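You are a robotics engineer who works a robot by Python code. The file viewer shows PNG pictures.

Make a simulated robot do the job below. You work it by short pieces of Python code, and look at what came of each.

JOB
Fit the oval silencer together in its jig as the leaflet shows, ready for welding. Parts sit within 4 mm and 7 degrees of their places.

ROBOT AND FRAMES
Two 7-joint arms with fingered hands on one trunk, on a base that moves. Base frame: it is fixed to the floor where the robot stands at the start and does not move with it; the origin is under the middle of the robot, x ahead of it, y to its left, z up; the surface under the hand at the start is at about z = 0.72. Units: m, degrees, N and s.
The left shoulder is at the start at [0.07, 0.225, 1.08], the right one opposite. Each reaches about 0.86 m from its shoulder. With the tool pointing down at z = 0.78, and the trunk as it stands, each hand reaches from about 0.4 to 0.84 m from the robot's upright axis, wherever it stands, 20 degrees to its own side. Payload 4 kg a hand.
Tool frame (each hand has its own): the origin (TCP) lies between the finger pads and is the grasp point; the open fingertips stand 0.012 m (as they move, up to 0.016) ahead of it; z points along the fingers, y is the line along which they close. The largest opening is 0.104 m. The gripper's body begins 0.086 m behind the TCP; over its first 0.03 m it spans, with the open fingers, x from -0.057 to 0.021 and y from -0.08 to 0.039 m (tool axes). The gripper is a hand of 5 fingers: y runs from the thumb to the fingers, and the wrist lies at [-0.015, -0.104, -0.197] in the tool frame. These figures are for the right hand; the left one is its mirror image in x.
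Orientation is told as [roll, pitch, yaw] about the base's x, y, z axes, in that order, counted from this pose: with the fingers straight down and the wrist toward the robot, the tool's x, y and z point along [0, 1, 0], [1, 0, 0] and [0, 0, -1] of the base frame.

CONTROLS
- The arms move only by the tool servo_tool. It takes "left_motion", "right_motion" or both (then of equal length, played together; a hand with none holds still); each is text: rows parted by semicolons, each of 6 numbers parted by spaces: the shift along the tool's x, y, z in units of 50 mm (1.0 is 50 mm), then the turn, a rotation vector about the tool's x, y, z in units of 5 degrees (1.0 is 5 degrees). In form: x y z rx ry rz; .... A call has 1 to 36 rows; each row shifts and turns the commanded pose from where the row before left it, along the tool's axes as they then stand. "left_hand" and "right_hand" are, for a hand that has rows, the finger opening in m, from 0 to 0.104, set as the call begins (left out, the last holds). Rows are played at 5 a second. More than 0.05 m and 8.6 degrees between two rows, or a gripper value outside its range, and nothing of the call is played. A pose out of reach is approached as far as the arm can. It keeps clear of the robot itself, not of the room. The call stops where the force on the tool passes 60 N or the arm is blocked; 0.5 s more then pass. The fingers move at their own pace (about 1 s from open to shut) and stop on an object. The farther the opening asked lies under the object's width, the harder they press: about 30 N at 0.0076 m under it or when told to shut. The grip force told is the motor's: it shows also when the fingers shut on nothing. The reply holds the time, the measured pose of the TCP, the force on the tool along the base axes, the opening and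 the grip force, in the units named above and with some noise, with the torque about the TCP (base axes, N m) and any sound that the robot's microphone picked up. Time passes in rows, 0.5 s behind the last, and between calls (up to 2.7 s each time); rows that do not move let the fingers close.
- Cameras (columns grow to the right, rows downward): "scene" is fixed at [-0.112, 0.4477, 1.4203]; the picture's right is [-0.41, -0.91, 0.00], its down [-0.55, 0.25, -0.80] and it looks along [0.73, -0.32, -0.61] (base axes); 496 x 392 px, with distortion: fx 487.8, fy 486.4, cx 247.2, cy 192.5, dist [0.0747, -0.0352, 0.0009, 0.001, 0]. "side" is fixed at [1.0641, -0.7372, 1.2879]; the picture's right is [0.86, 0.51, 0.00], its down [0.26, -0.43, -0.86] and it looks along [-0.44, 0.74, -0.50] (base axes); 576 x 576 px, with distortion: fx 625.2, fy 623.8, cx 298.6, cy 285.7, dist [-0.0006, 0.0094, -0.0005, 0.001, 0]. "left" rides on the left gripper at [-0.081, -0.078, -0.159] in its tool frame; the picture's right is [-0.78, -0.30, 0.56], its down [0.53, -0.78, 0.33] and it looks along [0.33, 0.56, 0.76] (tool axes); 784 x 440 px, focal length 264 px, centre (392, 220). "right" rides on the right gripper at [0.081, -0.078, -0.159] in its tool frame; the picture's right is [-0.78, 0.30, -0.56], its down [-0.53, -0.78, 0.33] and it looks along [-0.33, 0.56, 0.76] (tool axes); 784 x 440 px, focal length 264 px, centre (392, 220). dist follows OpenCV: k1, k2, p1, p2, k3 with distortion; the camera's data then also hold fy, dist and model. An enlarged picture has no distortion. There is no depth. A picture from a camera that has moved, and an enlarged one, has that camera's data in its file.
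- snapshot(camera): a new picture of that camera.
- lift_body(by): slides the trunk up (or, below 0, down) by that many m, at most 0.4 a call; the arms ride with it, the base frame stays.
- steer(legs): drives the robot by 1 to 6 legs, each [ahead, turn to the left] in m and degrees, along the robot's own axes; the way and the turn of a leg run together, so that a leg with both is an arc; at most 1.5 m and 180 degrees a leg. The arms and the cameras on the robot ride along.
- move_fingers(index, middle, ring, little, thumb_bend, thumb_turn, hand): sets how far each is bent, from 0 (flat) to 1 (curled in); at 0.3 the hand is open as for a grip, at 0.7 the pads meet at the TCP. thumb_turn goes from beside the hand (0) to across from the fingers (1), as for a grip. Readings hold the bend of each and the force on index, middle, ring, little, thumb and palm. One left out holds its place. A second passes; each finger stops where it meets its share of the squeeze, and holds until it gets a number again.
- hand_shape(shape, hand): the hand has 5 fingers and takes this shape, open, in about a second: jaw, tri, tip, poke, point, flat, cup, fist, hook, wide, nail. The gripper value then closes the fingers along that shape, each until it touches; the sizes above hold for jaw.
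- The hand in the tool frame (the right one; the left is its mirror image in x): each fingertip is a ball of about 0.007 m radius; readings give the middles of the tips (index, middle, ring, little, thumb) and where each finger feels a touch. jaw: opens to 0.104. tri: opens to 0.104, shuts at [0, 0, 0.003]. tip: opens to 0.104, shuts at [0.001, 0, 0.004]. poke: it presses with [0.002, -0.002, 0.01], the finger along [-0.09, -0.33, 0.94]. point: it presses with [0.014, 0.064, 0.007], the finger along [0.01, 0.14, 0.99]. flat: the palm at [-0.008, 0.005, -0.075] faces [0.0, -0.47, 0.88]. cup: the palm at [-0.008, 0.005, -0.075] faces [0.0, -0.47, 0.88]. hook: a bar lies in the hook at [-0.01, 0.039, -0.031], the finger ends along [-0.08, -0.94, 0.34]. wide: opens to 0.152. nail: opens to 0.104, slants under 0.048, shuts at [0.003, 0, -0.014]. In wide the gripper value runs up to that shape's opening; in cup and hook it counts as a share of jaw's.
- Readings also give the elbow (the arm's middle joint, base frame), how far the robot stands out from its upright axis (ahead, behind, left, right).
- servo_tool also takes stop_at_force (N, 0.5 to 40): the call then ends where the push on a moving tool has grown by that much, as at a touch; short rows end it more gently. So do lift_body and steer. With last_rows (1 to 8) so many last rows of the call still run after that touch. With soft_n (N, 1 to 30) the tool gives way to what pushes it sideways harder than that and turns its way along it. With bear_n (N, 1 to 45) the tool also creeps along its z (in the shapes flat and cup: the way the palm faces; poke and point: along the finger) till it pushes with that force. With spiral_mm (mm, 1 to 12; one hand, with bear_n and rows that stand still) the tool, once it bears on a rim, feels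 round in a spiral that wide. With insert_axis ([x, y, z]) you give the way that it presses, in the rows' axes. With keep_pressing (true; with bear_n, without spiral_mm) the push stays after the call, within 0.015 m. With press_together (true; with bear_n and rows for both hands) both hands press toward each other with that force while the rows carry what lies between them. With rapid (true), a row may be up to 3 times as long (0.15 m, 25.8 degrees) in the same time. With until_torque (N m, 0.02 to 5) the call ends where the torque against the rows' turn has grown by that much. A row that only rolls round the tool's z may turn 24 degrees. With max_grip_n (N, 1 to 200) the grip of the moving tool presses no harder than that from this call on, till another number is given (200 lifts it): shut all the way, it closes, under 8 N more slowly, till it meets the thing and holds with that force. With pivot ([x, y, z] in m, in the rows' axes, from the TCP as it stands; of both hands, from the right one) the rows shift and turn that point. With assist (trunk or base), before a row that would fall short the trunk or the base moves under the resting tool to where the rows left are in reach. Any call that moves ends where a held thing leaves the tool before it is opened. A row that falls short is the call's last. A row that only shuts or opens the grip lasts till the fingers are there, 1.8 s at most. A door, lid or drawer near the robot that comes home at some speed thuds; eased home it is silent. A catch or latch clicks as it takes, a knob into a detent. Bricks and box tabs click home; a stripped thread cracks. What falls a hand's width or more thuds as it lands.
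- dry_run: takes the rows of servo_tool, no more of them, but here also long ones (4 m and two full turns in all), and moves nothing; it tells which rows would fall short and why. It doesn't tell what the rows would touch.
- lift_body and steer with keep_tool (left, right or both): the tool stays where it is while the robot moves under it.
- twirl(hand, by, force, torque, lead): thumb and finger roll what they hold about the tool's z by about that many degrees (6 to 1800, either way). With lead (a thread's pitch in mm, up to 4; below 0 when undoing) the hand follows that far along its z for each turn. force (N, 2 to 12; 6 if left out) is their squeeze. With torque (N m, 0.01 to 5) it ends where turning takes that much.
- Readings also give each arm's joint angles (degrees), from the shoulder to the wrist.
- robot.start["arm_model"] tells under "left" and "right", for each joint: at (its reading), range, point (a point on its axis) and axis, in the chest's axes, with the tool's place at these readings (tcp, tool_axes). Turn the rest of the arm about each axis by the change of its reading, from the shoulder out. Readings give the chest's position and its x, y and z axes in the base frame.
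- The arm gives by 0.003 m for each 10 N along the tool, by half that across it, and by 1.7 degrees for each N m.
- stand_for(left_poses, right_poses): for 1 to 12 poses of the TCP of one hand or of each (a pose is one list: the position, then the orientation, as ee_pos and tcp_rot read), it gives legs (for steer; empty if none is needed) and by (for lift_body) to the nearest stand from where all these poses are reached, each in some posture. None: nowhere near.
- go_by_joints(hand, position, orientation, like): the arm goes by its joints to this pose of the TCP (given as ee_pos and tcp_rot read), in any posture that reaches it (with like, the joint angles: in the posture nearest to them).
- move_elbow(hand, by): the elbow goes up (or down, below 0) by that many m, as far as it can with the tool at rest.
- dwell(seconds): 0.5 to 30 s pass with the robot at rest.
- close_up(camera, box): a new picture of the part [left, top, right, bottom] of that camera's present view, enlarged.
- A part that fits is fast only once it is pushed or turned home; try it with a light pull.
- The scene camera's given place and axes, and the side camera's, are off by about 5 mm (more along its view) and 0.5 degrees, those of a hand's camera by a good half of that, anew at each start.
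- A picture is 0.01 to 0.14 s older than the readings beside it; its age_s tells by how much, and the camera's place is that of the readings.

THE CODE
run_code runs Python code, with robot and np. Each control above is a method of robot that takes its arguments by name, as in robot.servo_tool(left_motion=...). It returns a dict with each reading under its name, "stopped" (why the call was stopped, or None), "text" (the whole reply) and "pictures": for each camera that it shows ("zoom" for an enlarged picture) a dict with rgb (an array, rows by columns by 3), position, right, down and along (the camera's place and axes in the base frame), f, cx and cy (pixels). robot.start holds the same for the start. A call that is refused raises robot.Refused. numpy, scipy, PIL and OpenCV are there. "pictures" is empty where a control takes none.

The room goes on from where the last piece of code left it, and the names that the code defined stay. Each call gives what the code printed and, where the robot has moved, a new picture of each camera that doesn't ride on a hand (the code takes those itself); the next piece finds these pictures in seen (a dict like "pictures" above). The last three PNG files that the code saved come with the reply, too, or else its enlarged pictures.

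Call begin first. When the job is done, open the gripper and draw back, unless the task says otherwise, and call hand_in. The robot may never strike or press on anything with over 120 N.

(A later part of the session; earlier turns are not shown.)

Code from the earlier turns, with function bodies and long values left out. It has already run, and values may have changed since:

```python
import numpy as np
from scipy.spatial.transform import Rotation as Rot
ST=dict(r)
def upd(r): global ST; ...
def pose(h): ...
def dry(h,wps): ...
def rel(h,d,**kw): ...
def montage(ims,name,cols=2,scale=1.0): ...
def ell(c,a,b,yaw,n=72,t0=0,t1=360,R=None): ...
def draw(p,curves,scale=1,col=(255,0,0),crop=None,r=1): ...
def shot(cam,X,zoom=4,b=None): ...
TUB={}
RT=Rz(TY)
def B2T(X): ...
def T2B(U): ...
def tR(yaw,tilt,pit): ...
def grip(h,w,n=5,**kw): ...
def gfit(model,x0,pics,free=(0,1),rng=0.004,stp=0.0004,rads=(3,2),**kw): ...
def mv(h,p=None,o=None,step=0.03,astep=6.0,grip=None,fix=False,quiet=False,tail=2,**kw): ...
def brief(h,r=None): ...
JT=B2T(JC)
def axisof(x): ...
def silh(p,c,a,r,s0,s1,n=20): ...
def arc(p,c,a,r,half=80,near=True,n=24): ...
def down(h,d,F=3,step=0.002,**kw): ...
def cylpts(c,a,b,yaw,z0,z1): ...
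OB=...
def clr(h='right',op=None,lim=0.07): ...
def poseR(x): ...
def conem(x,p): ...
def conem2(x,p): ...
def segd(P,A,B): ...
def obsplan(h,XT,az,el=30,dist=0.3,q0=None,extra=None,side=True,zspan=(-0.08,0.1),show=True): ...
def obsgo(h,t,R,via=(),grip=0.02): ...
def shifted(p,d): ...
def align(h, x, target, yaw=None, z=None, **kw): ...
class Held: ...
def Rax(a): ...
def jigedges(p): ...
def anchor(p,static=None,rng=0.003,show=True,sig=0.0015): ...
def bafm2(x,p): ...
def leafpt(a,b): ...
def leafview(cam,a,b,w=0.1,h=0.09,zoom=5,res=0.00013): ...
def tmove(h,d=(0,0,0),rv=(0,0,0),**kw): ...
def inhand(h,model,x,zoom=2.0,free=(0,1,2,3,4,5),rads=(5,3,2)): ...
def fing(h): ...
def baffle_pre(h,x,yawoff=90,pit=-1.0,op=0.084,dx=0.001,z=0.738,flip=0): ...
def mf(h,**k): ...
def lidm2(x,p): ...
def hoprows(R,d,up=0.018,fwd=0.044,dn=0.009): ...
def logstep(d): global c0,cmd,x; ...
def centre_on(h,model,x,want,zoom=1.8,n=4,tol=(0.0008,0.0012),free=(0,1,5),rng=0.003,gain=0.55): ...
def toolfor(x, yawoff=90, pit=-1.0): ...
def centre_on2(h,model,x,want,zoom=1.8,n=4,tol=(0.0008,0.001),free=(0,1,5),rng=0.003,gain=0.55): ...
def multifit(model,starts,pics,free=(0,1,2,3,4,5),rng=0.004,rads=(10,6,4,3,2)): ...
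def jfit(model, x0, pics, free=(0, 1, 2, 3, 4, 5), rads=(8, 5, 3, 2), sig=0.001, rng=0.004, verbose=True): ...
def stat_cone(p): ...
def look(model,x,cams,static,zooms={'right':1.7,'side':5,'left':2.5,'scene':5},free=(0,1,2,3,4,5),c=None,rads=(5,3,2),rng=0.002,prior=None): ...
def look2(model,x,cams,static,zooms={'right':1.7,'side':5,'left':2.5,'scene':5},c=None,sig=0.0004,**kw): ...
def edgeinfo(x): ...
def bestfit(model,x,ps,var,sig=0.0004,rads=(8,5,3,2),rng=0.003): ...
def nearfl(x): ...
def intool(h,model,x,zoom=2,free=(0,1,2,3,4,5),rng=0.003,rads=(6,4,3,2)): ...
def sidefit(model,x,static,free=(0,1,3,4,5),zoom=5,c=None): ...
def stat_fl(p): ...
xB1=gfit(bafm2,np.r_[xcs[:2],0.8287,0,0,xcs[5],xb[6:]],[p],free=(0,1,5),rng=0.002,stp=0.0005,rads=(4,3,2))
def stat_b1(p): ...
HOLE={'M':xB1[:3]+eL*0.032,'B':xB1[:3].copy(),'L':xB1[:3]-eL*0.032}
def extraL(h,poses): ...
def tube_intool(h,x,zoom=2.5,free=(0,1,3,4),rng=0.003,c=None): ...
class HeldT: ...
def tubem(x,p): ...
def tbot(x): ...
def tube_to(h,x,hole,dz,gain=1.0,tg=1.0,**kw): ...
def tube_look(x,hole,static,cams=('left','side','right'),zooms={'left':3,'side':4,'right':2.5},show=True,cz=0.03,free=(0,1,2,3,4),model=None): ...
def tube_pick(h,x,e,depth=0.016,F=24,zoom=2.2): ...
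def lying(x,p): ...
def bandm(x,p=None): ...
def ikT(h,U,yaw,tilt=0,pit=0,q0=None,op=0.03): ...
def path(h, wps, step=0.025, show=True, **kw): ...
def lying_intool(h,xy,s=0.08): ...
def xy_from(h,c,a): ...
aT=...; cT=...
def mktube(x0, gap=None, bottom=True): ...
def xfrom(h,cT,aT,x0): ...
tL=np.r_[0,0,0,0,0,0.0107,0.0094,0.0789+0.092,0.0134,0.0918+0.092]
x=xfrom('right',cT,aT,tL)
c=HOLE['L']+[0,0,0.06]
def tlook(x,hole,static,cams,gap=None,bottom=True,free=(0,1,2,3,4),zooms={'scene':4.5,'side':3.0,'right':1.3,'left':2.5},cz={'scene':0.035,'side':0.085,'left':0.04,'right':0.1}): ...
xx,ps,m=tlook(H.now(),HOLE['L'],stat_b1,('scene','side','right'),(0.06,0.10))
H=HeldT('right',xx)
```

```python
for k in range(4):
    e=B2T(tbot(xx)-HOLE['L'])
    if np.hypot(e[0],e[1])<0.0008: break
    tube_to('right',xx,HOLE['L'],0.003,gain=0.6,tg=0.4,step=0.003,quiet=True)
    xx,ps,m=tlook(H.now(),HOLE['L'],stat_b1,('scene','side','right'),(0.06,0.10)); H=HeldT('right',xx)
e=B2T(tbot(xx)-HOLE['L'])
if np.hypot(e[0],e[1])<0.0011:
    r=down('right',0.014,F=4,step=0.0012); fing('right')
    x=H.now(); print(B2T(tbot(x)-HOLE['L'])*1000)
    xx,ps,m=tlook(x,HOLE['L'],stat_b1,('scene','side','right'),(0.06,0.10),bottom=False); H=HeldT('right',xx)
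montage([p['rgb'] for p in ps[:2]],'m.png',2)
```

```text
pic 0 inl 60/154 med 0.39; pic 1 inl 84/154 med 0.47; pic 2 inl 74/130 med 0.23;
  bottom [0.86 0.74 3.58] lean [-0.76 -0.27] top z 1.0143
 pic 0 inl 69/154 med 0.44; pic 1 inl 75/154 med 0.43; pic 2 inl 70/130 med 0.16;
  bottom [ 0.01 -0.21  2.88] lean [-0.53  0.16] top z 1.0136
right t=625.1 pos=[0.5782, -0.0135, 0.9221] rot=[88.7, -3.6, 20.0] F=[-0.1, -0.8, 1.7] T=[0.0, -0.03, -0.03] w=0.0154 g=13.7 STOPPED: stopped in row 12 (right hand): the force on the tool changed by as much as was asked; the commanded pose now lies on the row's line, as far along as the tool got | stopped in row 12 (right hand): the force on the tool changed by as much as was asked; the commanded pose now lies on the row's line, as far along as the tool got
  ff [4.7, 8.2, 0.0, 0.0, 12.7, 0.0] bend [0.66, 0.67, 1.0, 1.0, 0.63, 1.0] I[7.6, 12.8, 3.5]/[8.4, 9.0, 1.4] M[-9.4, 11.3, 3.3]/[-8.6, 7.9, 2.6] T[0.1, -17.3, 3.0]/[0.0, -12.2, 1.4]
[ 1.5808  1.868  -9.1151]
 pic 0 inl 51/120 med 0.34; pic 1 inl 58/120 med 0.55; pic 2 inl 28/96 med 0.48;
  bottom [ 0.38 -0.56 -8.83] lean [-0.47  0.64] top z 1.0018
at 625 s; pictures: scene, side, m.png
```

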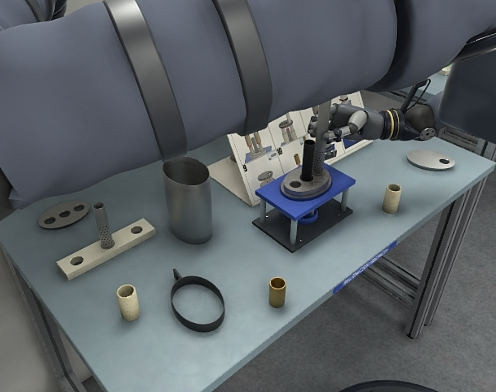

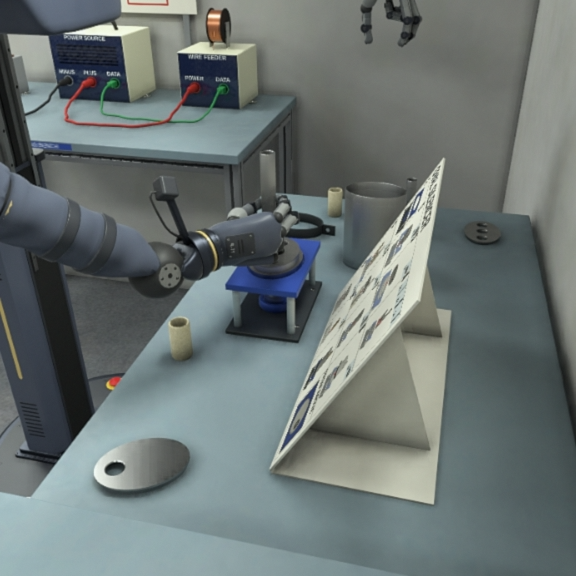

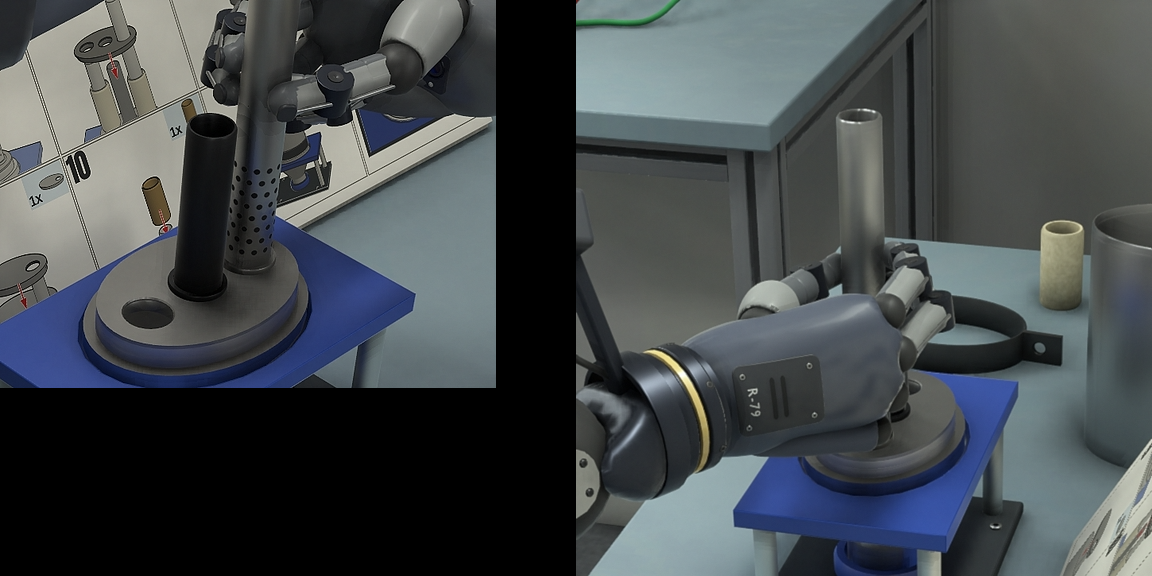

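```python
r=grip('right',0.03,n=4); r=grip('right',0.056,n=4); fing('right')
im0=shot('scene',HOLE['L']+[0,0,0.06],3.5)['rgb']
t,R=pose('right'); mv('right',t-R[:,2]*0.06,R,step=0.008,stop_at_force=3); clr('right')
OB['tubeL']=cylpts(B2T(HOLE['L']),0.0105,0.0105,0,0.83,1.004)
tLj,ps,m=tlook(xx,HOLE['L'],stat_b1,('scene','side','right'),None,bottom=False)
montage([im0]+[draw(p,m(tLj,p)) for p in ps],'m.png',2)
```

```text
ff [0.1, 0.0, 0.0, 0.0, 0.0, 0.0] bend [0.49, 0.48, 0.95, 0.96, 0.5, 1.0] I[9.9, 34.7, 4.2]/None M[-7.7, 35.2, 3.8]/None T[-0.1, -35.7, 2.9]/None
right t=631.5 pos=[0.5996, -0.0711, 0.9236] rot=[88.6, -3.6, 20.1] F=[0.62, -0.14, 0.05] T=[-0.02, -0.02, -0.03] w=0.0532 g=0.1
  T [ 0.55   -0.2491  0.9236] elbow [ 0.28 -0.57  1.13] q [22, 53, -75, 81, 28, 48, 102] {}
 pic 0 inl 40/84 med 0.37; pic 1 inl 22/84 med 0.65; pic 2 inl 18/60 med 0.41;
  bottom [-1.95  2.03 -6.99] lean [ 0.69 -0.64] top z 1.0037
at 632 s; pictures: scene, side, m.png
```

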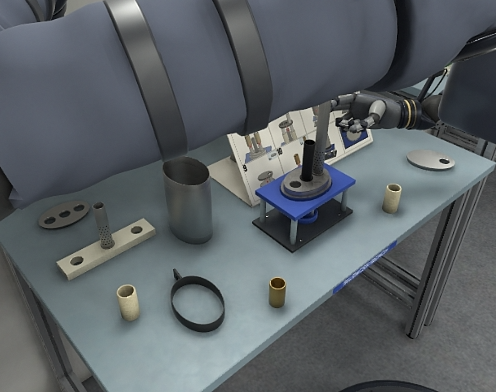

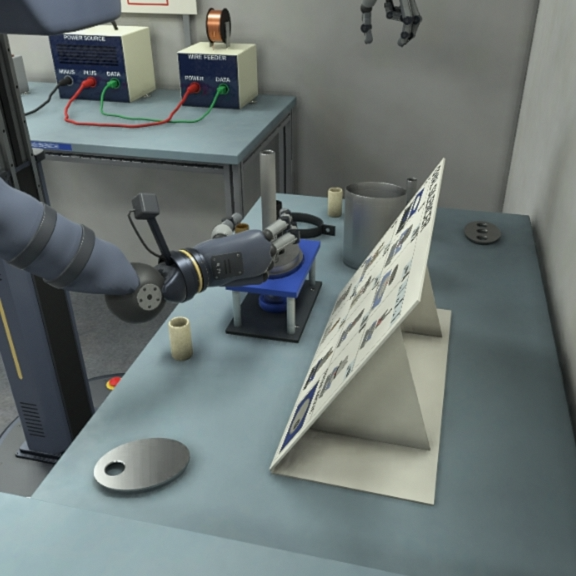

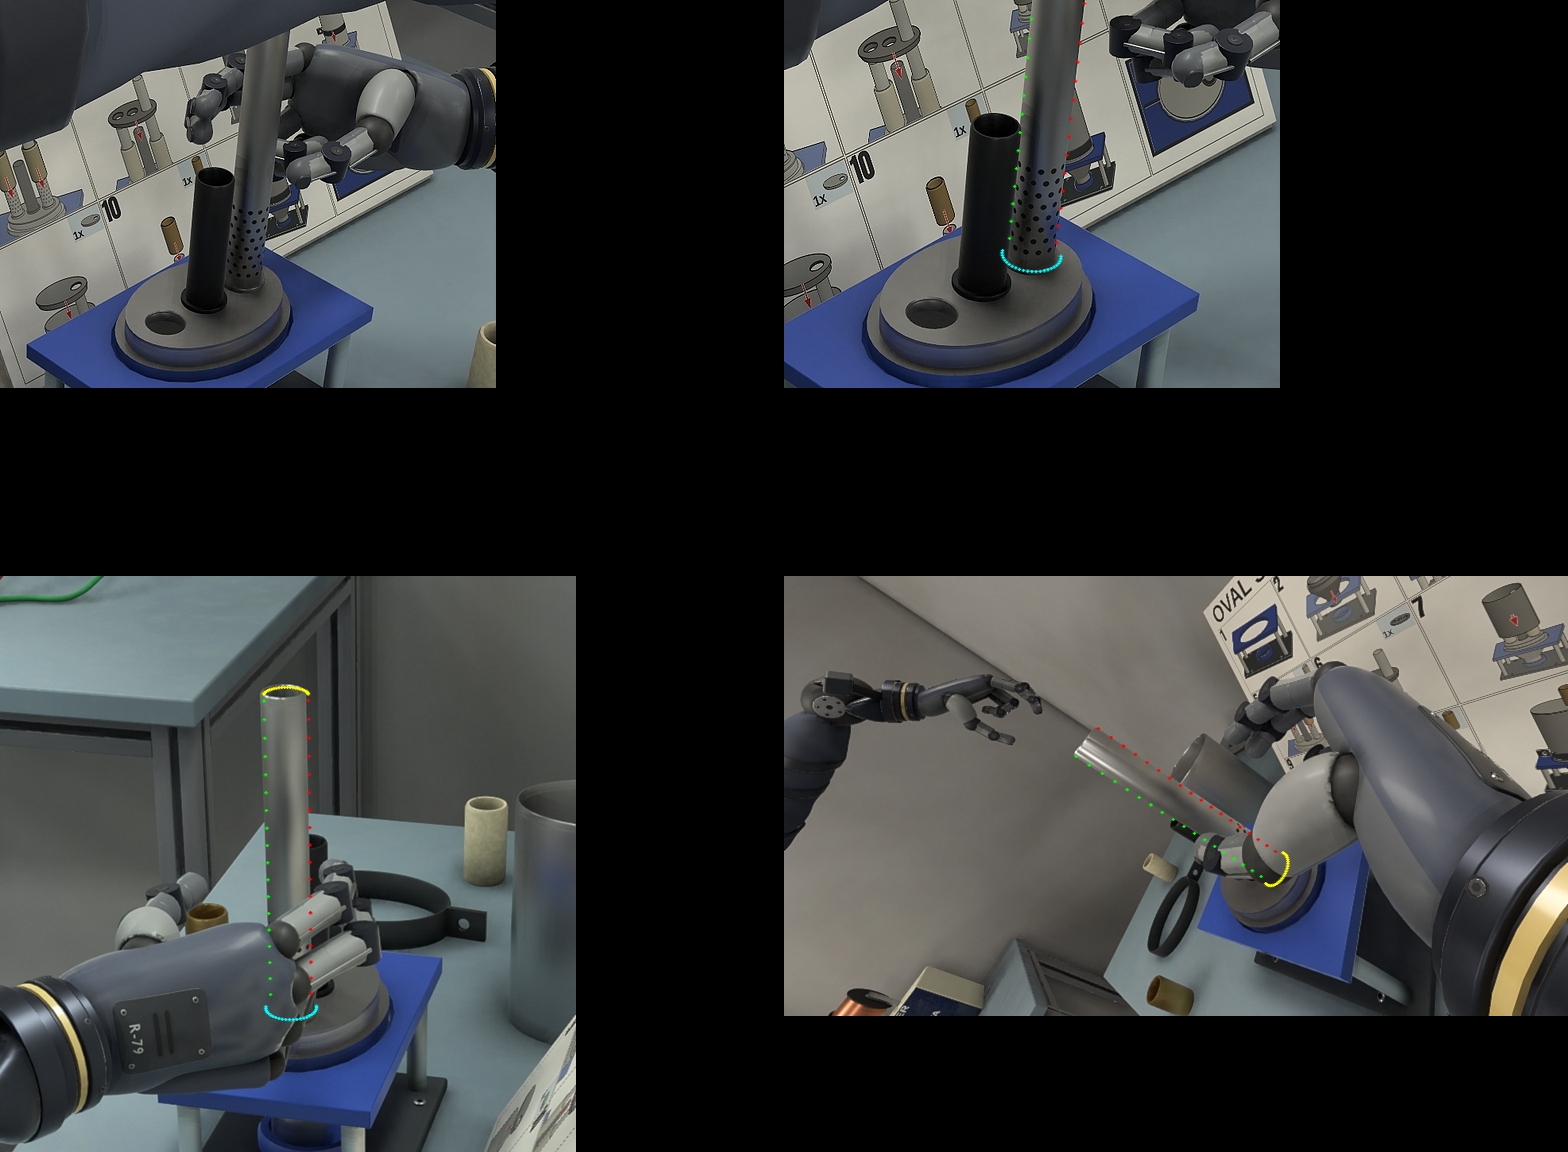

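```python
for psi in (0,20,40):
    for tl in (-90,-70):
        ikT('left',(0.738,0.20,0.817),psi,tl); ikT('left',(0.5477,-0.1264,0.909),psi,tl)
EX=extraL('left',[((0.5477,-0.1264,0.909),0,-80),((0.5477,-0.1264,0.96),0,-80)])
q,tO,RO=obsplan('right',JT+[0,0,0.06],30,25,0.3,q0=[-20,30,-10,130,20,-60,0],extra=EX)
print(dry('right',[(T2B(np.array([0.50,-0.31,0.93])),RT@tR(0,70,-10)),(T2B(tO),RT@RO)]))
```

```text
[0.738 0.2   0.817] 0 -90 0 q [ 41.  25. -99.   7.  37.  69. 131.] e 0.0436 elb [0.39 0.25 1.09] {'tubeM': (-0.004, 1)}
[ 0.548 -0.126  0.909] 0 -90 0 q [ 18.  32. -71.  83.  37.  28.  84.] e 0.0000 elb [0.29 0.29 1.06] {'tubeB': (0.027, 4), 'cone': (0.034, 3)}
[0.738 0.2   0.817] 0 -70 0 q [  45.   25. -106.    7.   31.   63.  125.] e 0.0218 elb [0.41 0.25 1.11] {'tubeM': (0.003, 1)}
[ 0.548 -0.126  0.909] 0 -70 0 q [  8.  32. -53.  98.  49.  -4.  54.] e 0.0000 elb [0.24 0.29 1.04] {'tubeB': (0.026, 0)}
[0.738 0.2   0.817] 20 -90 0 q [ 36.  22. -81.   7.  38.  64. 124.] e 0.0209 elb [0.38 0.23 1.08] {'sleeve1': (0.028, 13), 'tubeM': (0.003, 1)}
[ 0.548 -0.126  0.909] 20 -90 0 q [  2.  25. -59.  89.  64.  30.  46.] e 0.0000 elb [0.21 0.25 1.02] {'tubeL': (0.039, 4), 'tubeB': (0.017, 4), 'cone': (0.034, 3)}
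[0.738 0.2   0.817] 20 -70 0 q [ 36.  31. -73.  23.  20.  47. 118.] e 0.0000 elb [0.37 0.28 1.1 ] {'tubeM': (0.017, 1)}
[ 0.548 -0.126  0.909] 20 -70 0 q [-15.  12. -31. 103.  -6. -11.  85.] e 0.0000 elb [0.13 0.18 1.01] {'tubeL': (0.039, 4), 'tubeB': (0.017, 4)}
[0.738 0.2   0.817] 40 -90 0 q [ 32.  18. -76.   8.  55.  60. 110.] e 0.0023 elb [0.37 0.21 1.06] {'table': (0.039, 11), 'sleeve1': (-0.016, 13), 'tubeM': (0.015, 1)}
[ 0.548 -0.126  0.909] 40 -90 0 q [ -2.  17. -60.  88.  80.  48.  24.] e 0.0000 elb [0.19 0.2  1.01] {'tubeL': (0.026, 4), 'tubeB': (0.007, 4), 'cone': (0.034, 3)}
[0.738 0.2   0.817] 40 -70 0 q [ 23.  37. -57.  52.  58.  25.  76.] e 0.0000 elb [0.31 0.31 1.08] {'sleeve1': (0.034, 13), 'tubeM': (0.017, 1)}
[ 0.548 -0.126  0.909] 40 -70 0 q [-19.   4. -36. 102. -73. -27. 148.] e 0.0000 elb [0.1  0.14 1.01] {'tubeL': (0.026, 4), 'tubeB': (0.007, 4)}
obs [-41.   3.  12. 117.  85. -25. -58.] cost 0.08 tcp [ 0.472 -0.314  0.887] [ 26. -31.  -6.] az 31 el 26 d 0.30 px [238. 191.] elbow [-0.01 -0.35  1.07]
every row is in reach
right fingertips at the last pose, as now bent (base frame): [[0.571, -0.14, 0.904], [0.578, -0.154, 0.898], [0.528, -0.208, 0.916], [0.53, -0.22, 0.916], [0.515, -0.161, 0.866]]
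at 632 s; pictures: scene, side
```

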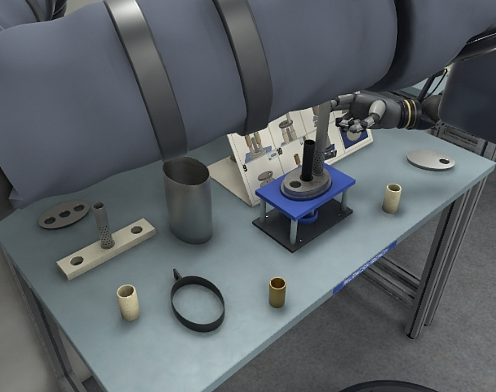

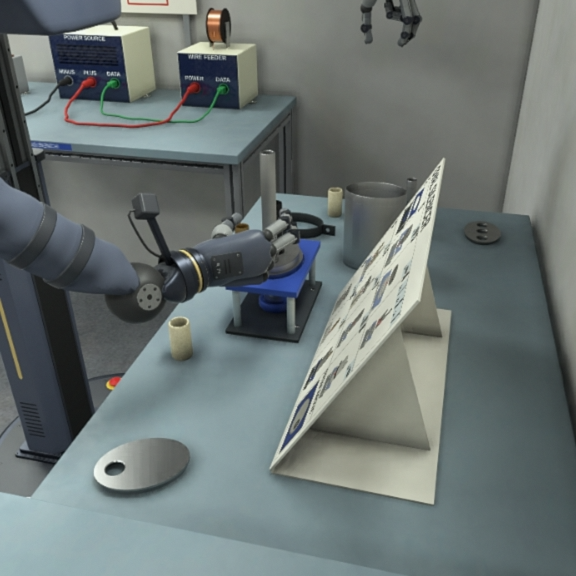

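```python
path('right',[((0.50,-0.31,0.93),0,70,-10),(tO,RT@RO)],step=0.02,grip=0.02)
path('left',[((0.73,0.20,0.95),0),((0.738,0.20,0.86),0)],step=0.025,grip=0.044)
tM=np.r_[TUB['M'][:3],0,0,0.0107,0.0094,0.0789+0.0145,0.0134,0]
tM,e,z0=tube_intool('left',tM,zoom=2.2,c=tM[:3]-[0,0,0.04])
tM,e,z=tube_pick('left',tM,e,depth=0.02,F=14)
for k in range(2):
    r=upd(robot.dwell(seconds=3)); brief('left',r); fing('left')
tM,e,z2=tube_intool('left',tM,zoom=2.2,c=tM[:3]-[0,0,0.04])
montage([draw(z,tubem(tM,z)),z2['rgb']],'m.png',2)
```

```text
T [ 0.4988 -0.3091  0.9307] elbow [ 0.23 -0.63  1.2 ] q [10, 69, -67, 98, 35, 37, 79] {}
  T [ 0.4722 -0.3133  0.8839] elbow [ 0.12 -0.59  1.15] q [-28, 56, -36, 116, 97, 34, -37] {}
  T [0.7291 0.2002 0.949 ] elbow [0.36 0.37 1.19] q [48, 51, -62, 91, 40, -55, 44] {}
  T [0.7374 0.2005 0.8618] elbow [0.37 0.35 1.15] q [43, 44, -65, 77, 34, -43, 44] {'tubeM': (0.02, 4)}
 pic 0 inl 75/96 med 0.24;
  top in tool [-1.12 -0.84 27.16] axis [ 0.007  0.006 -1.   ] tilt [-0.16  0.27]
left t=641.4 pos=[0.6417, 0.4115, 0.815] rot=[0.1, -0.4, 17.7] F=[-0.06, -0.24, 0.07] T=[0.01, 0.02, -0.01] w=0.0436 g=0.0
 pic 0 inl 68/96 med 0.20;
  top in tool [  1.77   0.95 -19.62] axis [ 0.007  0.009 -1.   ] tilt [0.05 0.31]
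 pic 0 inl 70/96 med 0.26;
  top in tool [  0.29   1.46 -20.52] axis [ 0.016  0.021 -1.   ] tilt [0.5  1.02]
left t=644.8 pos=[0.642, 0.4134, 0.8139] rot=[0.1, -0.4, 17.7] F=[0.14, 0.07, 0.12] T=[0.0, -0.01, -0.06] w=0.0134 g=12.6
  ff [4.6, 7.5, 0.0, 0.1, 10.1, 0.1] bend [0.67, 0.65, 1.0, 1.0, 0.63, 1.0] I[-8.2, 11.4, 4.0]/[-5.1, 6.7, 3.6] M[7.8, 14.2, 4.1]/[7.2, 9.1, 3.8] T[-1.3, -15.9, 3.4]/[0.9, -11.2, 2.5]
left t=646.8 pos=[0.6415, 0.413, 0.8399] rot=[0.1, -0.4, 17.7] F=[0.28, -0.18, -0.94] T=[-0.01, 0.0, 0.02] w=0.0135 g=13.7
  ff [4.5, 7.9, 0.0, 0.0, 11.9, 0.1] bend [0.68, 0.65, 1.0, 1.0, 0.63, 1.0] I[-9.0, 9.5, 4.1]/[-5.1, 6.0, 3.4] M[8.8, 14.2, 3.8]/[8.7, 9.0, 4.1] T[0.0, -16.7, 3.3]/[1.5, -11.2, 3.1]
 pic 0 inl 52/96 med 0.40;
  top in tool [  4.81   2.8  -19.7 ] axis [ 0.057  0.036 -0.998] tilt [0.62 3.52]
left t=649.8 pos=[0.6415, 0.413, 0.8398] rot=[0.1, -0.4, 17.7] F=[0.21, 0.02, -1.04] T=[-0.02, 0.01, 0.01] w=0.0135 g=14.0
  ff [4.6, 7.9, 0.0, 0.0, 12.1, 0.1] bend [0.68, 0.65, 1.0, 1.0, 0.63, 1.0] I[-9.2, 10.1, 2.5]/[-5.2, 5.5, 3.8] M[8.8, 14.2, 3.8]/[8.1, 9.1, 4.3] T[0.0, -16.7, 3.3]/[0.7, -10.7, 2.9]
left t=652.8 pos=[0.6415, 0.413, 0.8398] rot=[0.1, -0.4, 17.7] F=[0.05, -0.03, -1.09] T=[0.0, -0.01, -0.04] w=0.0142 g=14.5
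  ff [4.0, 9.2, 0.1, 0.1, 12.0, 0.0] bend [0.69, 0.65, 1.0, 1.0, 0.63, 1.0] I[-9.2, 10.1, 2.5]/[-5.4, 6.2, 2.6] M[9.6, 12.2, 3.6]/[7.3, 8.3, 4.1] T[0.0, -16.7, 3.3]/[1.3, -11.1, 2.7]
 pic 0 inl 54/96 med 0.40;
  top in tool [  4.95   2.11 -19.81] axis [ 0.06   0.024 -0.998] tilt [-0.1  3.5]
at 653 s; pictures: scene, side, m.png
```

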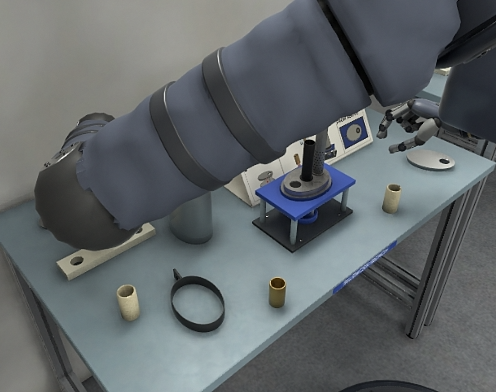

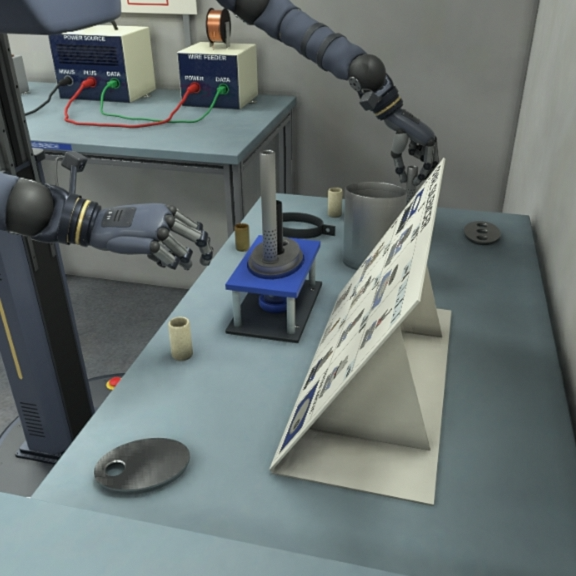

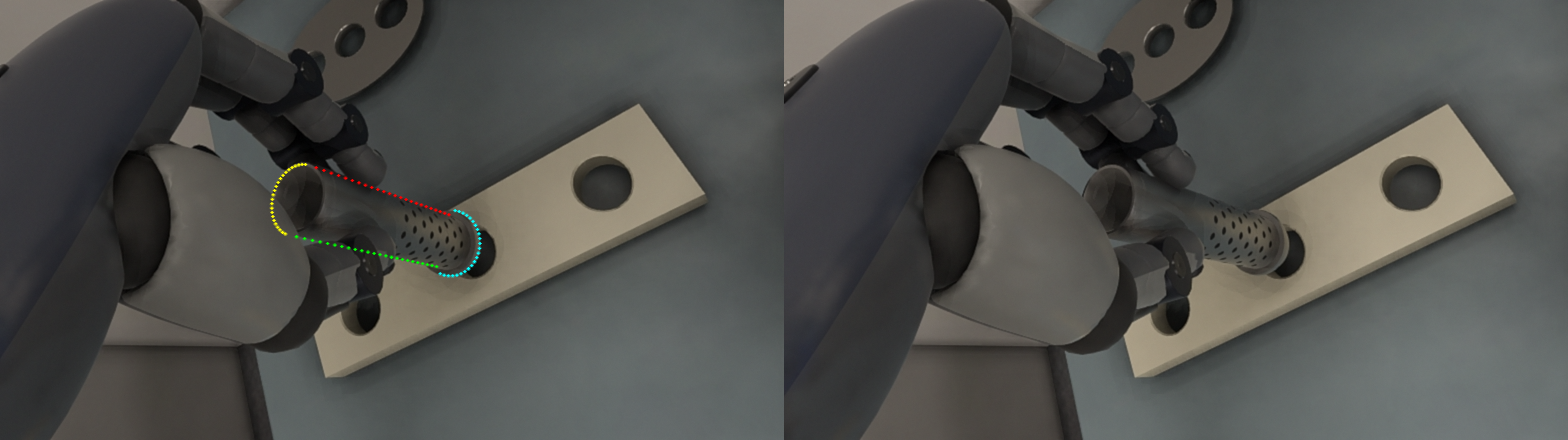

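```python
r=down('left',0.027,F=4,step=0.003); fing('left')
r=grip('left',0.04,n=5)
tM=np.r_[TUB['M'][:3],0,0,0.0107,0.0094,0.0789+0.0145,0.0134,0]
tM,e,z0=tube_intool('left',tM,zoom=2.2,c=tM[:3]-[0,0,0.04])
tmove('left',np.array([e[0]+0.0005,e[1]-0.001,e[2]+0.02])*0.8)
tM,e,z0=tube_intool('left',tM,zoom=2.2,c=tM[:3]-[0,0,0.04])
r=grip('left',0.012,n=7,max_grip_n=20); brief('left',r); fing('left')
r=rel('left',[0,0,0.004],step=0.002); fing('left')
for k in range(3):
    r=upd(robot.dwell(seconds=4)); brief('left',r); fing('left')
tM[2]+=0.004
tM,e,z2=tube_intool('left',tM,zoom=2.2,c=tM[:3]-[0,0,0.04])
montage([draw(z0,tubem(tM,z0)),draw(z2,tubem(tM,z2))],'m.png',2)
```

```text
left t=655.1 pos=[0.6418, 0.413, 0.8129] rot=[0.1, -0.4, 17.7] F=[-0.4, -0.7, -0.4] T=[0.01, -0.01, -0.05] w=0.0140 g=13.8
  ff [4.4, 9.3, 0.0, 0.0, 12.5, 0.0] bend [0.69, 0.65, 1.0, 1.0, 0.63, 1.0] I[-9.2, 10.1, 2.5]/[-5.1, 5.9, 2.7] M[9.6, 12.2, 3.6]/[7.1, 9.0, 4.2] T[-0.7, -15.8, 3.0]/[0.1, -11.4, 2.9]
 pic 0 inl 63/96 med 0.31;
  top in tool [ -0.9    2.08 -23.12] axis [ 0.02   0.028 -0.999] tilt [0.82 1.38]
left t=658.0 pos=[0.6422, 0.4142, 0.8151] rot=[0.2, -0.3, 17.7] F=[0.19, 0.05, -0.06] T=[0.02, 0.01, 0.01] w=0.0410 g=0.0
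 pic 0 inl 65/96 med 0.33;
  top in tool [ -0.43   0.86 -19.53] axis [ 0.018  0.02  -1.   ] tilt [0.55 1.07]
left t=660.3 pos=[0.6422, 0.4142, 0.8147] rot=[0.1, -0.3, 17.7] F=[-0.1, -0.05, 0.01] T=[0.01, -0.02, 0.02] w=0.0167 g=12.9
  ff [3.4, 7.8, 0.0, 0.0, 10.3, 0.0] bend [0.68, 0.64, 1.0, 1.0, 0.63, 1.0] I[-8.2, 11.8, 3.2]/[-5.2, 8.1, 2.9] M[8.8, 14.7, 4.2]/[7.4, 10.5, 3.7] T[0.1, -15.2, 1.7]/[0.9, -10.1, 2.9]
left t=661.2 pos=[0.6431, 0.4139, 0.818] rot=[0.1, -0.3, 17.7] F=[-0.39, -0.32, -1.05] T=[0.0, 0.0, 0.01] w=0.0159 g=12.4
  ff [3.3, 8.5, 0.0, 0.0, 10.5, 0.0] bend [0.68, 0.64, 1.0, 1.0, 0.63, 1.0] I[-8.2, 11.8, 3.2]/[-4.0, 8.0, 2.9] M[8.1, 14.5, 3.7]/[6.6, 10.4, 4.4] T[0.1, -15.2, 1.7]/[1.6, -9.7, 3.2]
left t=665.2 pos=[0.643, 0.4139, 0.8178] rot=[0.1, -0.3, 17.7] F=[-0.05, 0.12, -0.94] T=[-0.02, -0.01, -0.03] w=0.0162 g=12.7
  ff [2.7, 9.1, 0.1, 0.0, 11.0, 0.0] bend [0.67, 0.64, 1.0, 1.0, 0.63, 1.0] I[-8.2, 11.8, 3.2]/[-5.4, 7.4, 3.4] M[9.0, 14.1, 3.7]/[8.1, 10.2, 4.0] T[0.1, -15.2, 1.7]/[1.6, -9.8, 3.3]
left t=669.2 pos=[0.643, 0.4139, 0.8178] rot=[0.1, -0.3, 17.7] F=[0.0, 0.01, -1.07] T=[0.0, 0.01, -0.01] w=0.0157 g=10.1
  ff [1.4, 7.5, 0.0, 0.0, 8.8, 0.0] bend [0.68, 0.65, 1.0, 1.0, 0.63, 1.0] I[-8.6, 12.4, 2.2]/[-4.6, 8.4, 2.5] M[9.0, 14.1, 3.7]/[7.9, 9.7, 4.3] T[0.0, -15.9, 2.9]/[2.7, -10.8, 3.1]
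left t=673.2 pos=[0.6431, 0.4139, 0.8178] rot=[0.1, -0.3, 17.7] F=[0.0, 0.09, -0.95] T=[0.02, -0.03, 0.0] w=0.0125 g=4.9
  ff [0.9, 6.0, 0.0, 0.1, 6.3, 0.0] bend [0.67, 0.64, 1.0, 1.0, 0.64, 1.0] I[-7.9, 11.5, 4.1]/[-4.0, 8.1, 3.9] M[8.6, 14.4, 5.9]/[6.9, 8.2, 5.5] T[1.1, -17.5, 3.6]/[1.6, -10.4, 2.7]
 pic 0 inl 55/96 med 0.28;
  top in tool [  1.73   0.04 -20.83] axis [ 0.031  0.031 -0.999] tilt [0.91 2.05]
at 673 s; pictures: scene, side, m.png
```

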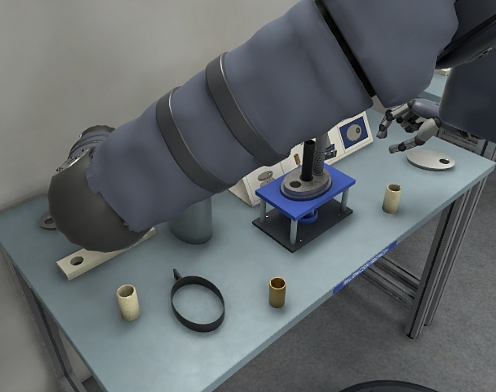

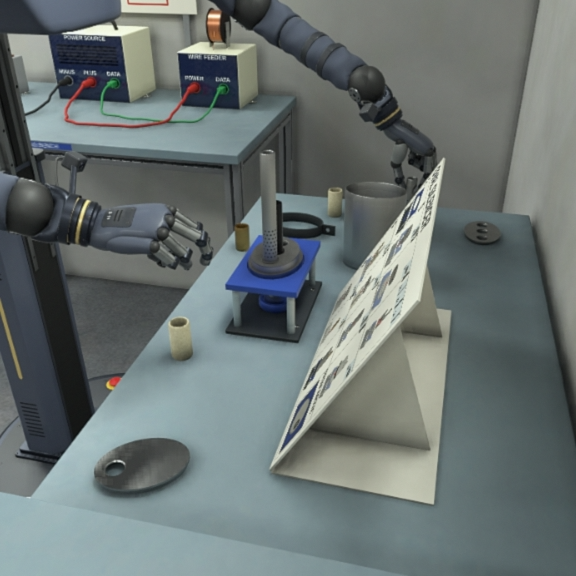

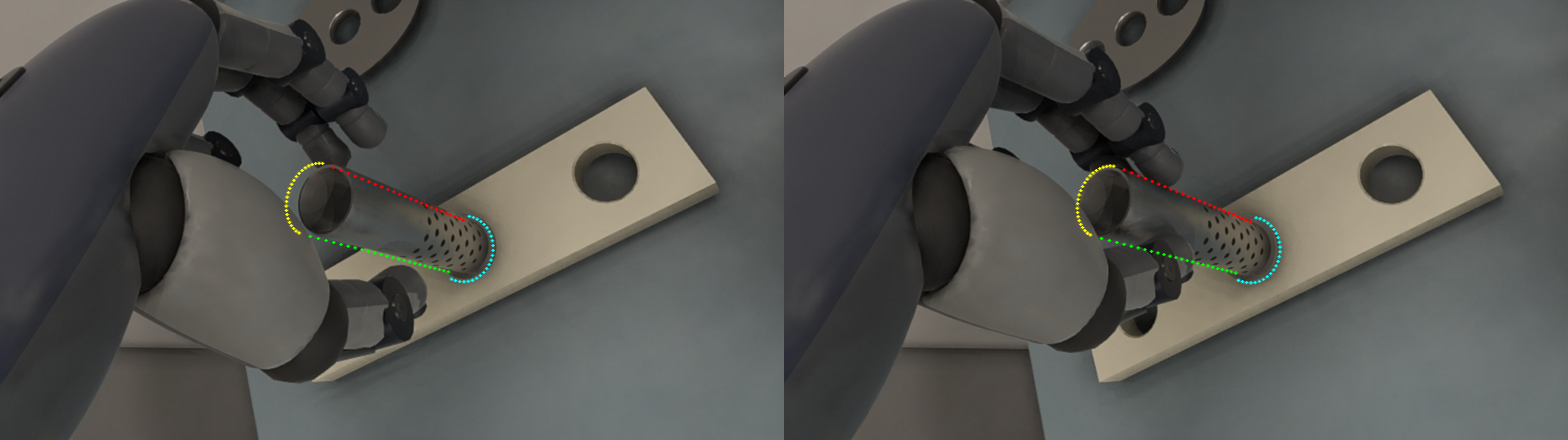

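```python
r=down('left',0.006,F=3,step=0.002)
r=grip('left',0.034,n=5)
tM=np.r_[TUB['M'][:3],0,0,0.0107,0.0094,0.0789+0.0145,0.0134,0]
tM,e,z0=tube_intool('left',tM,zoom=3,c=pose('left')[0],free=(0,1,2,3,4))
t,R=pose('left')
def ballc(p,c,r=0.007):
    w=c-p['position']; w/=np.linalg.norm(w); return ell(c,r,r,0,30,R=Rot.align_vectors([w],[[0,0,1]])[0].as_matrix())
F=[t+R@np.array(f) for f in ST['left_fingertips']]
montage([draw(z0,[ballc(z0,F[i]) for i in (0,1,4)]+tubem(tM,z0)),z0['rgb']],'m.png',2); print(tM)
```

```text
left t=674.8 pos=[0.6419, 0.412, 0.8152] rot=[0.1, -0.3, 17.6] F=[1.0, -0.2, 0.5] T=[0.05, 0.01, -0.02] w=0.0147 g=11.3 STOPPED: stopped in row 3 (left hand): the force on the tool changed by as much as was asked; the commanded pose now lies on the row's line, as far along as the tool got | stopped in row 3 (left hand): the force on the tool changed by as much as was asked; the commanded pose now lies on the row's line, as far along as the tool got
 pic 0 inl 66/96 med 0.24;
  top in tool [  1.58  -0.17 -23.81] axis [ 0.007  0.007 -1.   ] tilt [-0.02  0.31]
[ 0.6411  0.4141  0.8385 -0.018   0.3102  0.0107  0.0094  0.0934  0.0134  0.    ]
at 677 s; pictures: scene, side, m.png
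```

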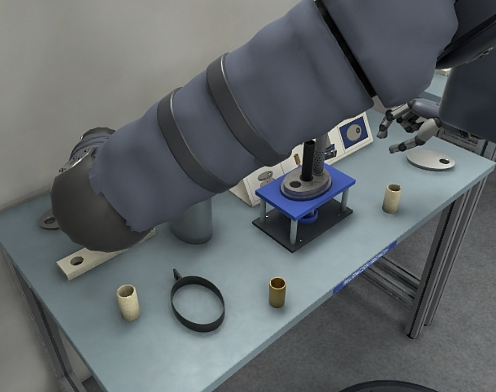

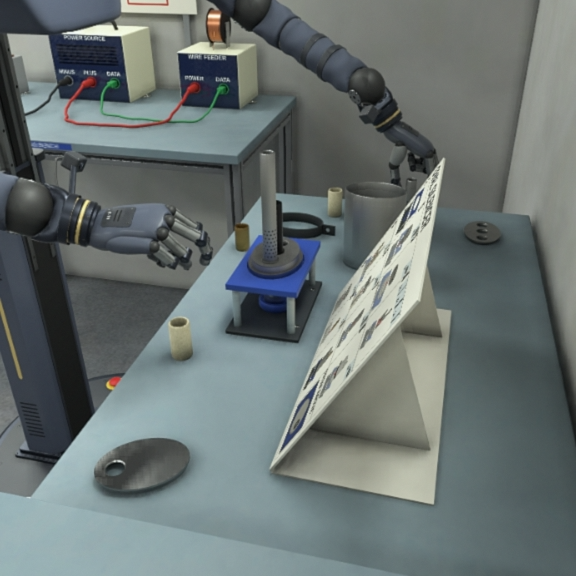

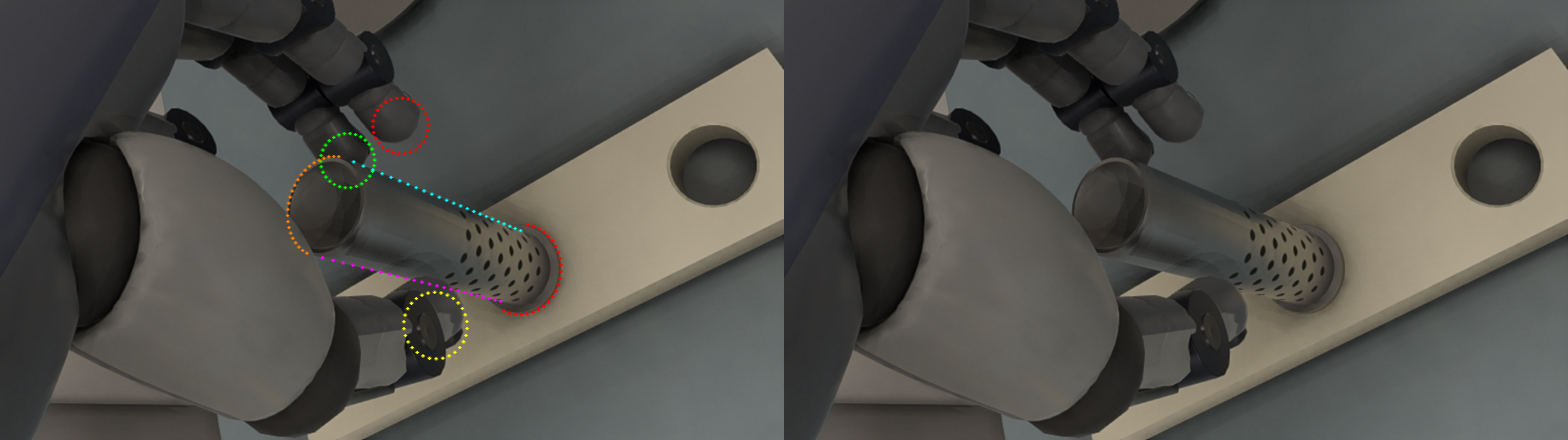

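```python
def cylcentre(h,r=0.0105):
    T_=np.array(ST[h+'_fingertips']); to=ST[h+'_touch']; C=[]
    for i in (0,1,4):
        if to[i] is None or isinstance(to[i],str): continue
        n=np.array(to[i])[:2]-T_[i][:2]; n/=np.linalg.norm(n); C.append(np.array(to[i])[:2]+n*(r-0.001))
    print('   cyl centre',(np.mean(C,0)*1000).round(1),len(C)); return np.mean(C,0)
t,R=pose('left')
mv('left',np.array([0.6422,0.4142,0.8147])+R[:,0]*0.0035,R,step=0.002,fix=True)
r=grip('left',0.0,n=7,max_grip_n=16); brief('left',r); fing('left'); cylcentre('left')
r=rel('left',[0,0,0.004],step=0.002); fing('left')
for k in range(3):
    r=upd(robot.dwell(seconds=4)); brief('left',r); fing('left'); cylcentre('left')
```

```text
left t=679.4 pos=[0.6417, 0.4168, 0.8152] rot=[0.1, -0.3, 17.7] F=[0.09, -0.1, 0.27] T=[0.02, -0.01, 0.0] w=0.0329 g=0.0
left t=682.1 pos=[0.6417, 0.4153, 0.8139] rot=[0.0, -0.4, 17.7] F=[-0.07, 0.21, 0.17] T=[0.01, 0.0, -0.01] w=0.0130 g=16.4
  ff [8.6, 6.0, 0.0, 0.0, 12.9, 0.1] bend [0.63, 0.68, 1.0, 1.0, 0.64, 1.0] I[-9.4, 15.4, 3.9]/[-8.1, 11.3, 3.7] M[8.9, 10.2, 3.7]/[4.7, 7.0, 4.6] T[-0.3, -13.4, 2.9]/[-0.7, -8.7, 3.2]
   cyl centre [-3.2  1.4] 3
left t=683.1 pos=[0.6418, 0.4149, 0.8171] rot=[0.0, -0.3, 17.7] F=[0.27, -0.12, -1.36] T=[0.04, -0.03, -0.01] w=0.0126 g=16.0
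  ff [9.3, 5.8, 0.0, 0.1, 14.0, 0.0] bend [0.63, 0.68, 1.0, 1.0, 0.64, 1.0] I[-10.2, 14.5, 5.4]/[-8.1, 10.5, 4.6] M[8.7, 11.0, 2.8]/[5.4, 7.2, 5.2] T[0.4, -14.1, 2.2]/[-1.3, -9.2, 2.8]
left t=687.1 pos=[0.6418, 0.4151, 0.8171] rot=[0.0, -0.3, 17.7] F=[0.18, 0.1, -1.06] T=[0.02, 0.01, -0.01] w=0.0125 g=15.9
  ff [11.2, 5.9, 0.0, 0.0, 14.5, 0.1] bend [0.64, 0.68, 1.0, 1.0, 0.64, 1.0] I[-8.0, 14.4, 3.9]/[-7.5, 10.5, 4.9] M[8.5, 9.8, 3.9]/[5.2, 7.4, 4.8] T[-0.6, -14.3, 3.1]/[-1.1, -9.9, 3.1]
   cyl centre [-3.6  0.8] 3
left t=691.1 pos=[0.6418, 0.4151, 0.8171] rot=[0.0, -0.3, 17.7] F=[0.18, 0.48, -0.96] T=[-0.01, 0.0, 0.08] w=0.0122 g=16.3
  ff [10.5, 5.7, 0.1, 0.1, 13.9, 0.0] bend [0.64, 0.68, 1.0, 1.0, 0.64, 1.0] I[-8.0, 14.4, 3.9]/[-7.3, 11.0, 4.9] M[8.5, 9.8, 3.9]/[5.5, 7.5, 3.8] T[0.7, -15.8, 2.4]/[-0.9, -10.1, 3.3]
   cyl centre [-3.6  0.8] 3
left t=695.1 pos=[0.6418, 0.4151, 0.8171] rot=[0.0, -0.3, 17.7] F=[0.18, 0.13, -0.99] T=[0.01, -0.03, -0.01] w=0.0122 g=16.2
  ff [10.5, 5.6, 0.0, 0.1, 13.9, 0.0] bend [0.64, 0.68, 1.0, 1.0, 0.64, 1.0] I[-8.0, 14.4, 3.9]/[-6.3, 11.0, 4.7] M[8.5, 9.8, 3.9]/[6.5, 6.9, 3.9] T[0.7, -15.8, 2.4]/[-1.2, -9.9, 3.3]
   cyl centre [-1.7  0.2] 3
at 695 s; pictures: scene, side
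```

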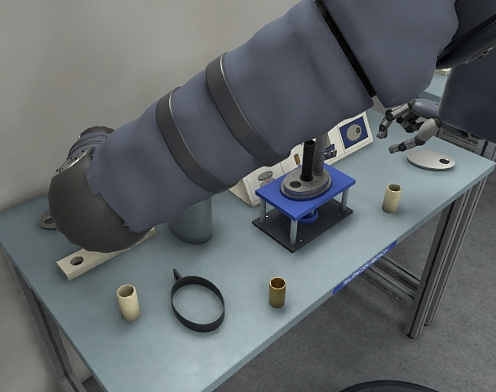

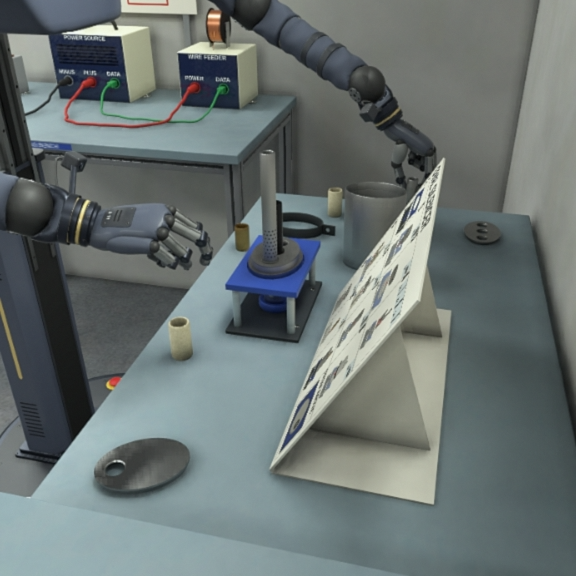

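```python
r=down('left',0.005,F=3,step=0.002)
r=grip('left',0.030,n=5)
tmove('left',np.array([-0.0008,0,0]),quiet=False)
r=grip('left',0.019,n=5); fing('left')
r=grip('left',0.015,n=5); fing('left')
r=grip('left',0.0,n=6,max_grip_n=16); brief('left',r); fing('left'); cylcentre('left')
r=rel('left',[0,0,0.004],step=0.002); fing('left')
for k in range(2):
    r=upd(robot.dwell(seconds=4)); brief('left',r); fing('left'); cylcentre('left')
```

```text
left t=696.3 pos=[0.6411, 0.4169, 0.8152] rot=[0.1, -0.4, 17.7] F=[0.5, 0.7, 1.9] T=[0.01, -0.01, 0.02] w=0.0123 g=16.1
left t=698.9 pos=[0.6407, 0.4166, 0.8129] rot=[0.1, -0.3, 17.7] F=[0.44, 0.18, -0.06] T=[-0.04, 0.02, -0.01] w=0.0301 g=0.1
  ff [0.2, 0.1, 0.1, 0.1, 0.2, 0.0] bend [0.63, 0.63, 0.95, 0.96, 0.62, 1.0] I[-7.4, 15.9, 4.2]/None M[8.7, 17.2, 3.6]/None T[0.2, -18.1, 4.1]/None
  ff [4.4, 3.9, 0.1, 0.0, 7.4, 0.0] bend [0.64, 0.65, 1.0, 1.0, 0.64, 1.0] I[-9.0, 15.5, 3.2]/[-5.7, 10.2, 2.6] M[8.7, 14.0, 2.8]/[5.4, 11.3, 3.0] T[-0.4, -15.1, 2.3]/[0.6, -10.3, 3.0]
left t=703.6 pos=[0.6408, 0.4165, 0.8129] rot=[0.1, -0.3, 17.7] F=[0.12, -0.13, -0.18] T=[0.0, 0.02, -0.01] w=0.0154 g=15.9
  ff [7.8, 7.3, 0.1, 0.0, 13.1, 0.1] bend [0.64, 0.65, 1.0, 1.0, 0.64, 1.0] I[-9.0, 15.5, 3.2]/[-6.5, 10.8, 4.5] M[8.7, 14.0, 2.8]/[6.4, 9.8, 3.1] T[0.5, -13.8, 1.9]/[-0.2, -9.4, 2.9]
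   cyl centre [-0.6  1.3] 3
left t=704.5 pos=[0.6402, 0.4146, 0.8166] rot=[0.1, -0.3, 17.7] F=[0.53, -0.1, -0.8] T=[0.04, 0.0, 0.03] w=0.0153 g=16.4
  ff [7.6, 7.2, 0.1, 0.0, 12.8, 0.0] bend [0.64, 0.65, 1.0, 1.0, 0.64, 1.0] I[-9.0, 15.5, 3.2]/[-6.2, 11.3, 3.9] M[8.7, 14.0, 2.8]/[6.2, 11.0, 3.3] T[0.5, -13.8, 1.9]/[1.1, -8.4, 2.8]
left t=708.5 pos=[0.6403, 0.4146, 0.8169] rot=[0.1, -0.3, 17.7] F=[0.04, -0.07, -0.99] T=[-0.04, -0.02, -0.04] w=0.0153 g=16.2
  ff [7.7, 7.6, 0.1, 0.1, 13.4, 0.0] bend [0.65, 0.65, 1.0, 1.0, 0.64, 1.0] I[-7.8, 14.0, 4.7]/[-6.1, 11.0, 3.9] M[8.7, 14.0, 2.8]/[5.6, 10.7, 2.4] T[0.5, -13.8, 1.9]/[1.2, -9.5, 2.2]
   cyl centre [0.1 2.1] 3
left t=712.5 pos=[0.6403, 0.4147, 0.8169] rot=[0.1, -0.3, 17.7] F=[-0.02, 0.14, -0.99] T=[0.04, 0.03, 0.04] w=0.0154 g=11.8
  ff [6.4, 5.0, 0.0, 0.0, 9.1, 0.1] bend [0.65, 0.65, 1.0, 1.0, 0.64, 1.0] I[-7.2, 13.9, 2.8]/[-6.4, 10.0, 3.3] M[8.4, 13.9, 4.1]/[7.6, 10.3, 3.8] T[0.5, -14.3, 3.1]/[0.4, -9.9, 3.4]
   cyl centre [0.4 0.4] 3
at 713 s; pictures: scene, side
```

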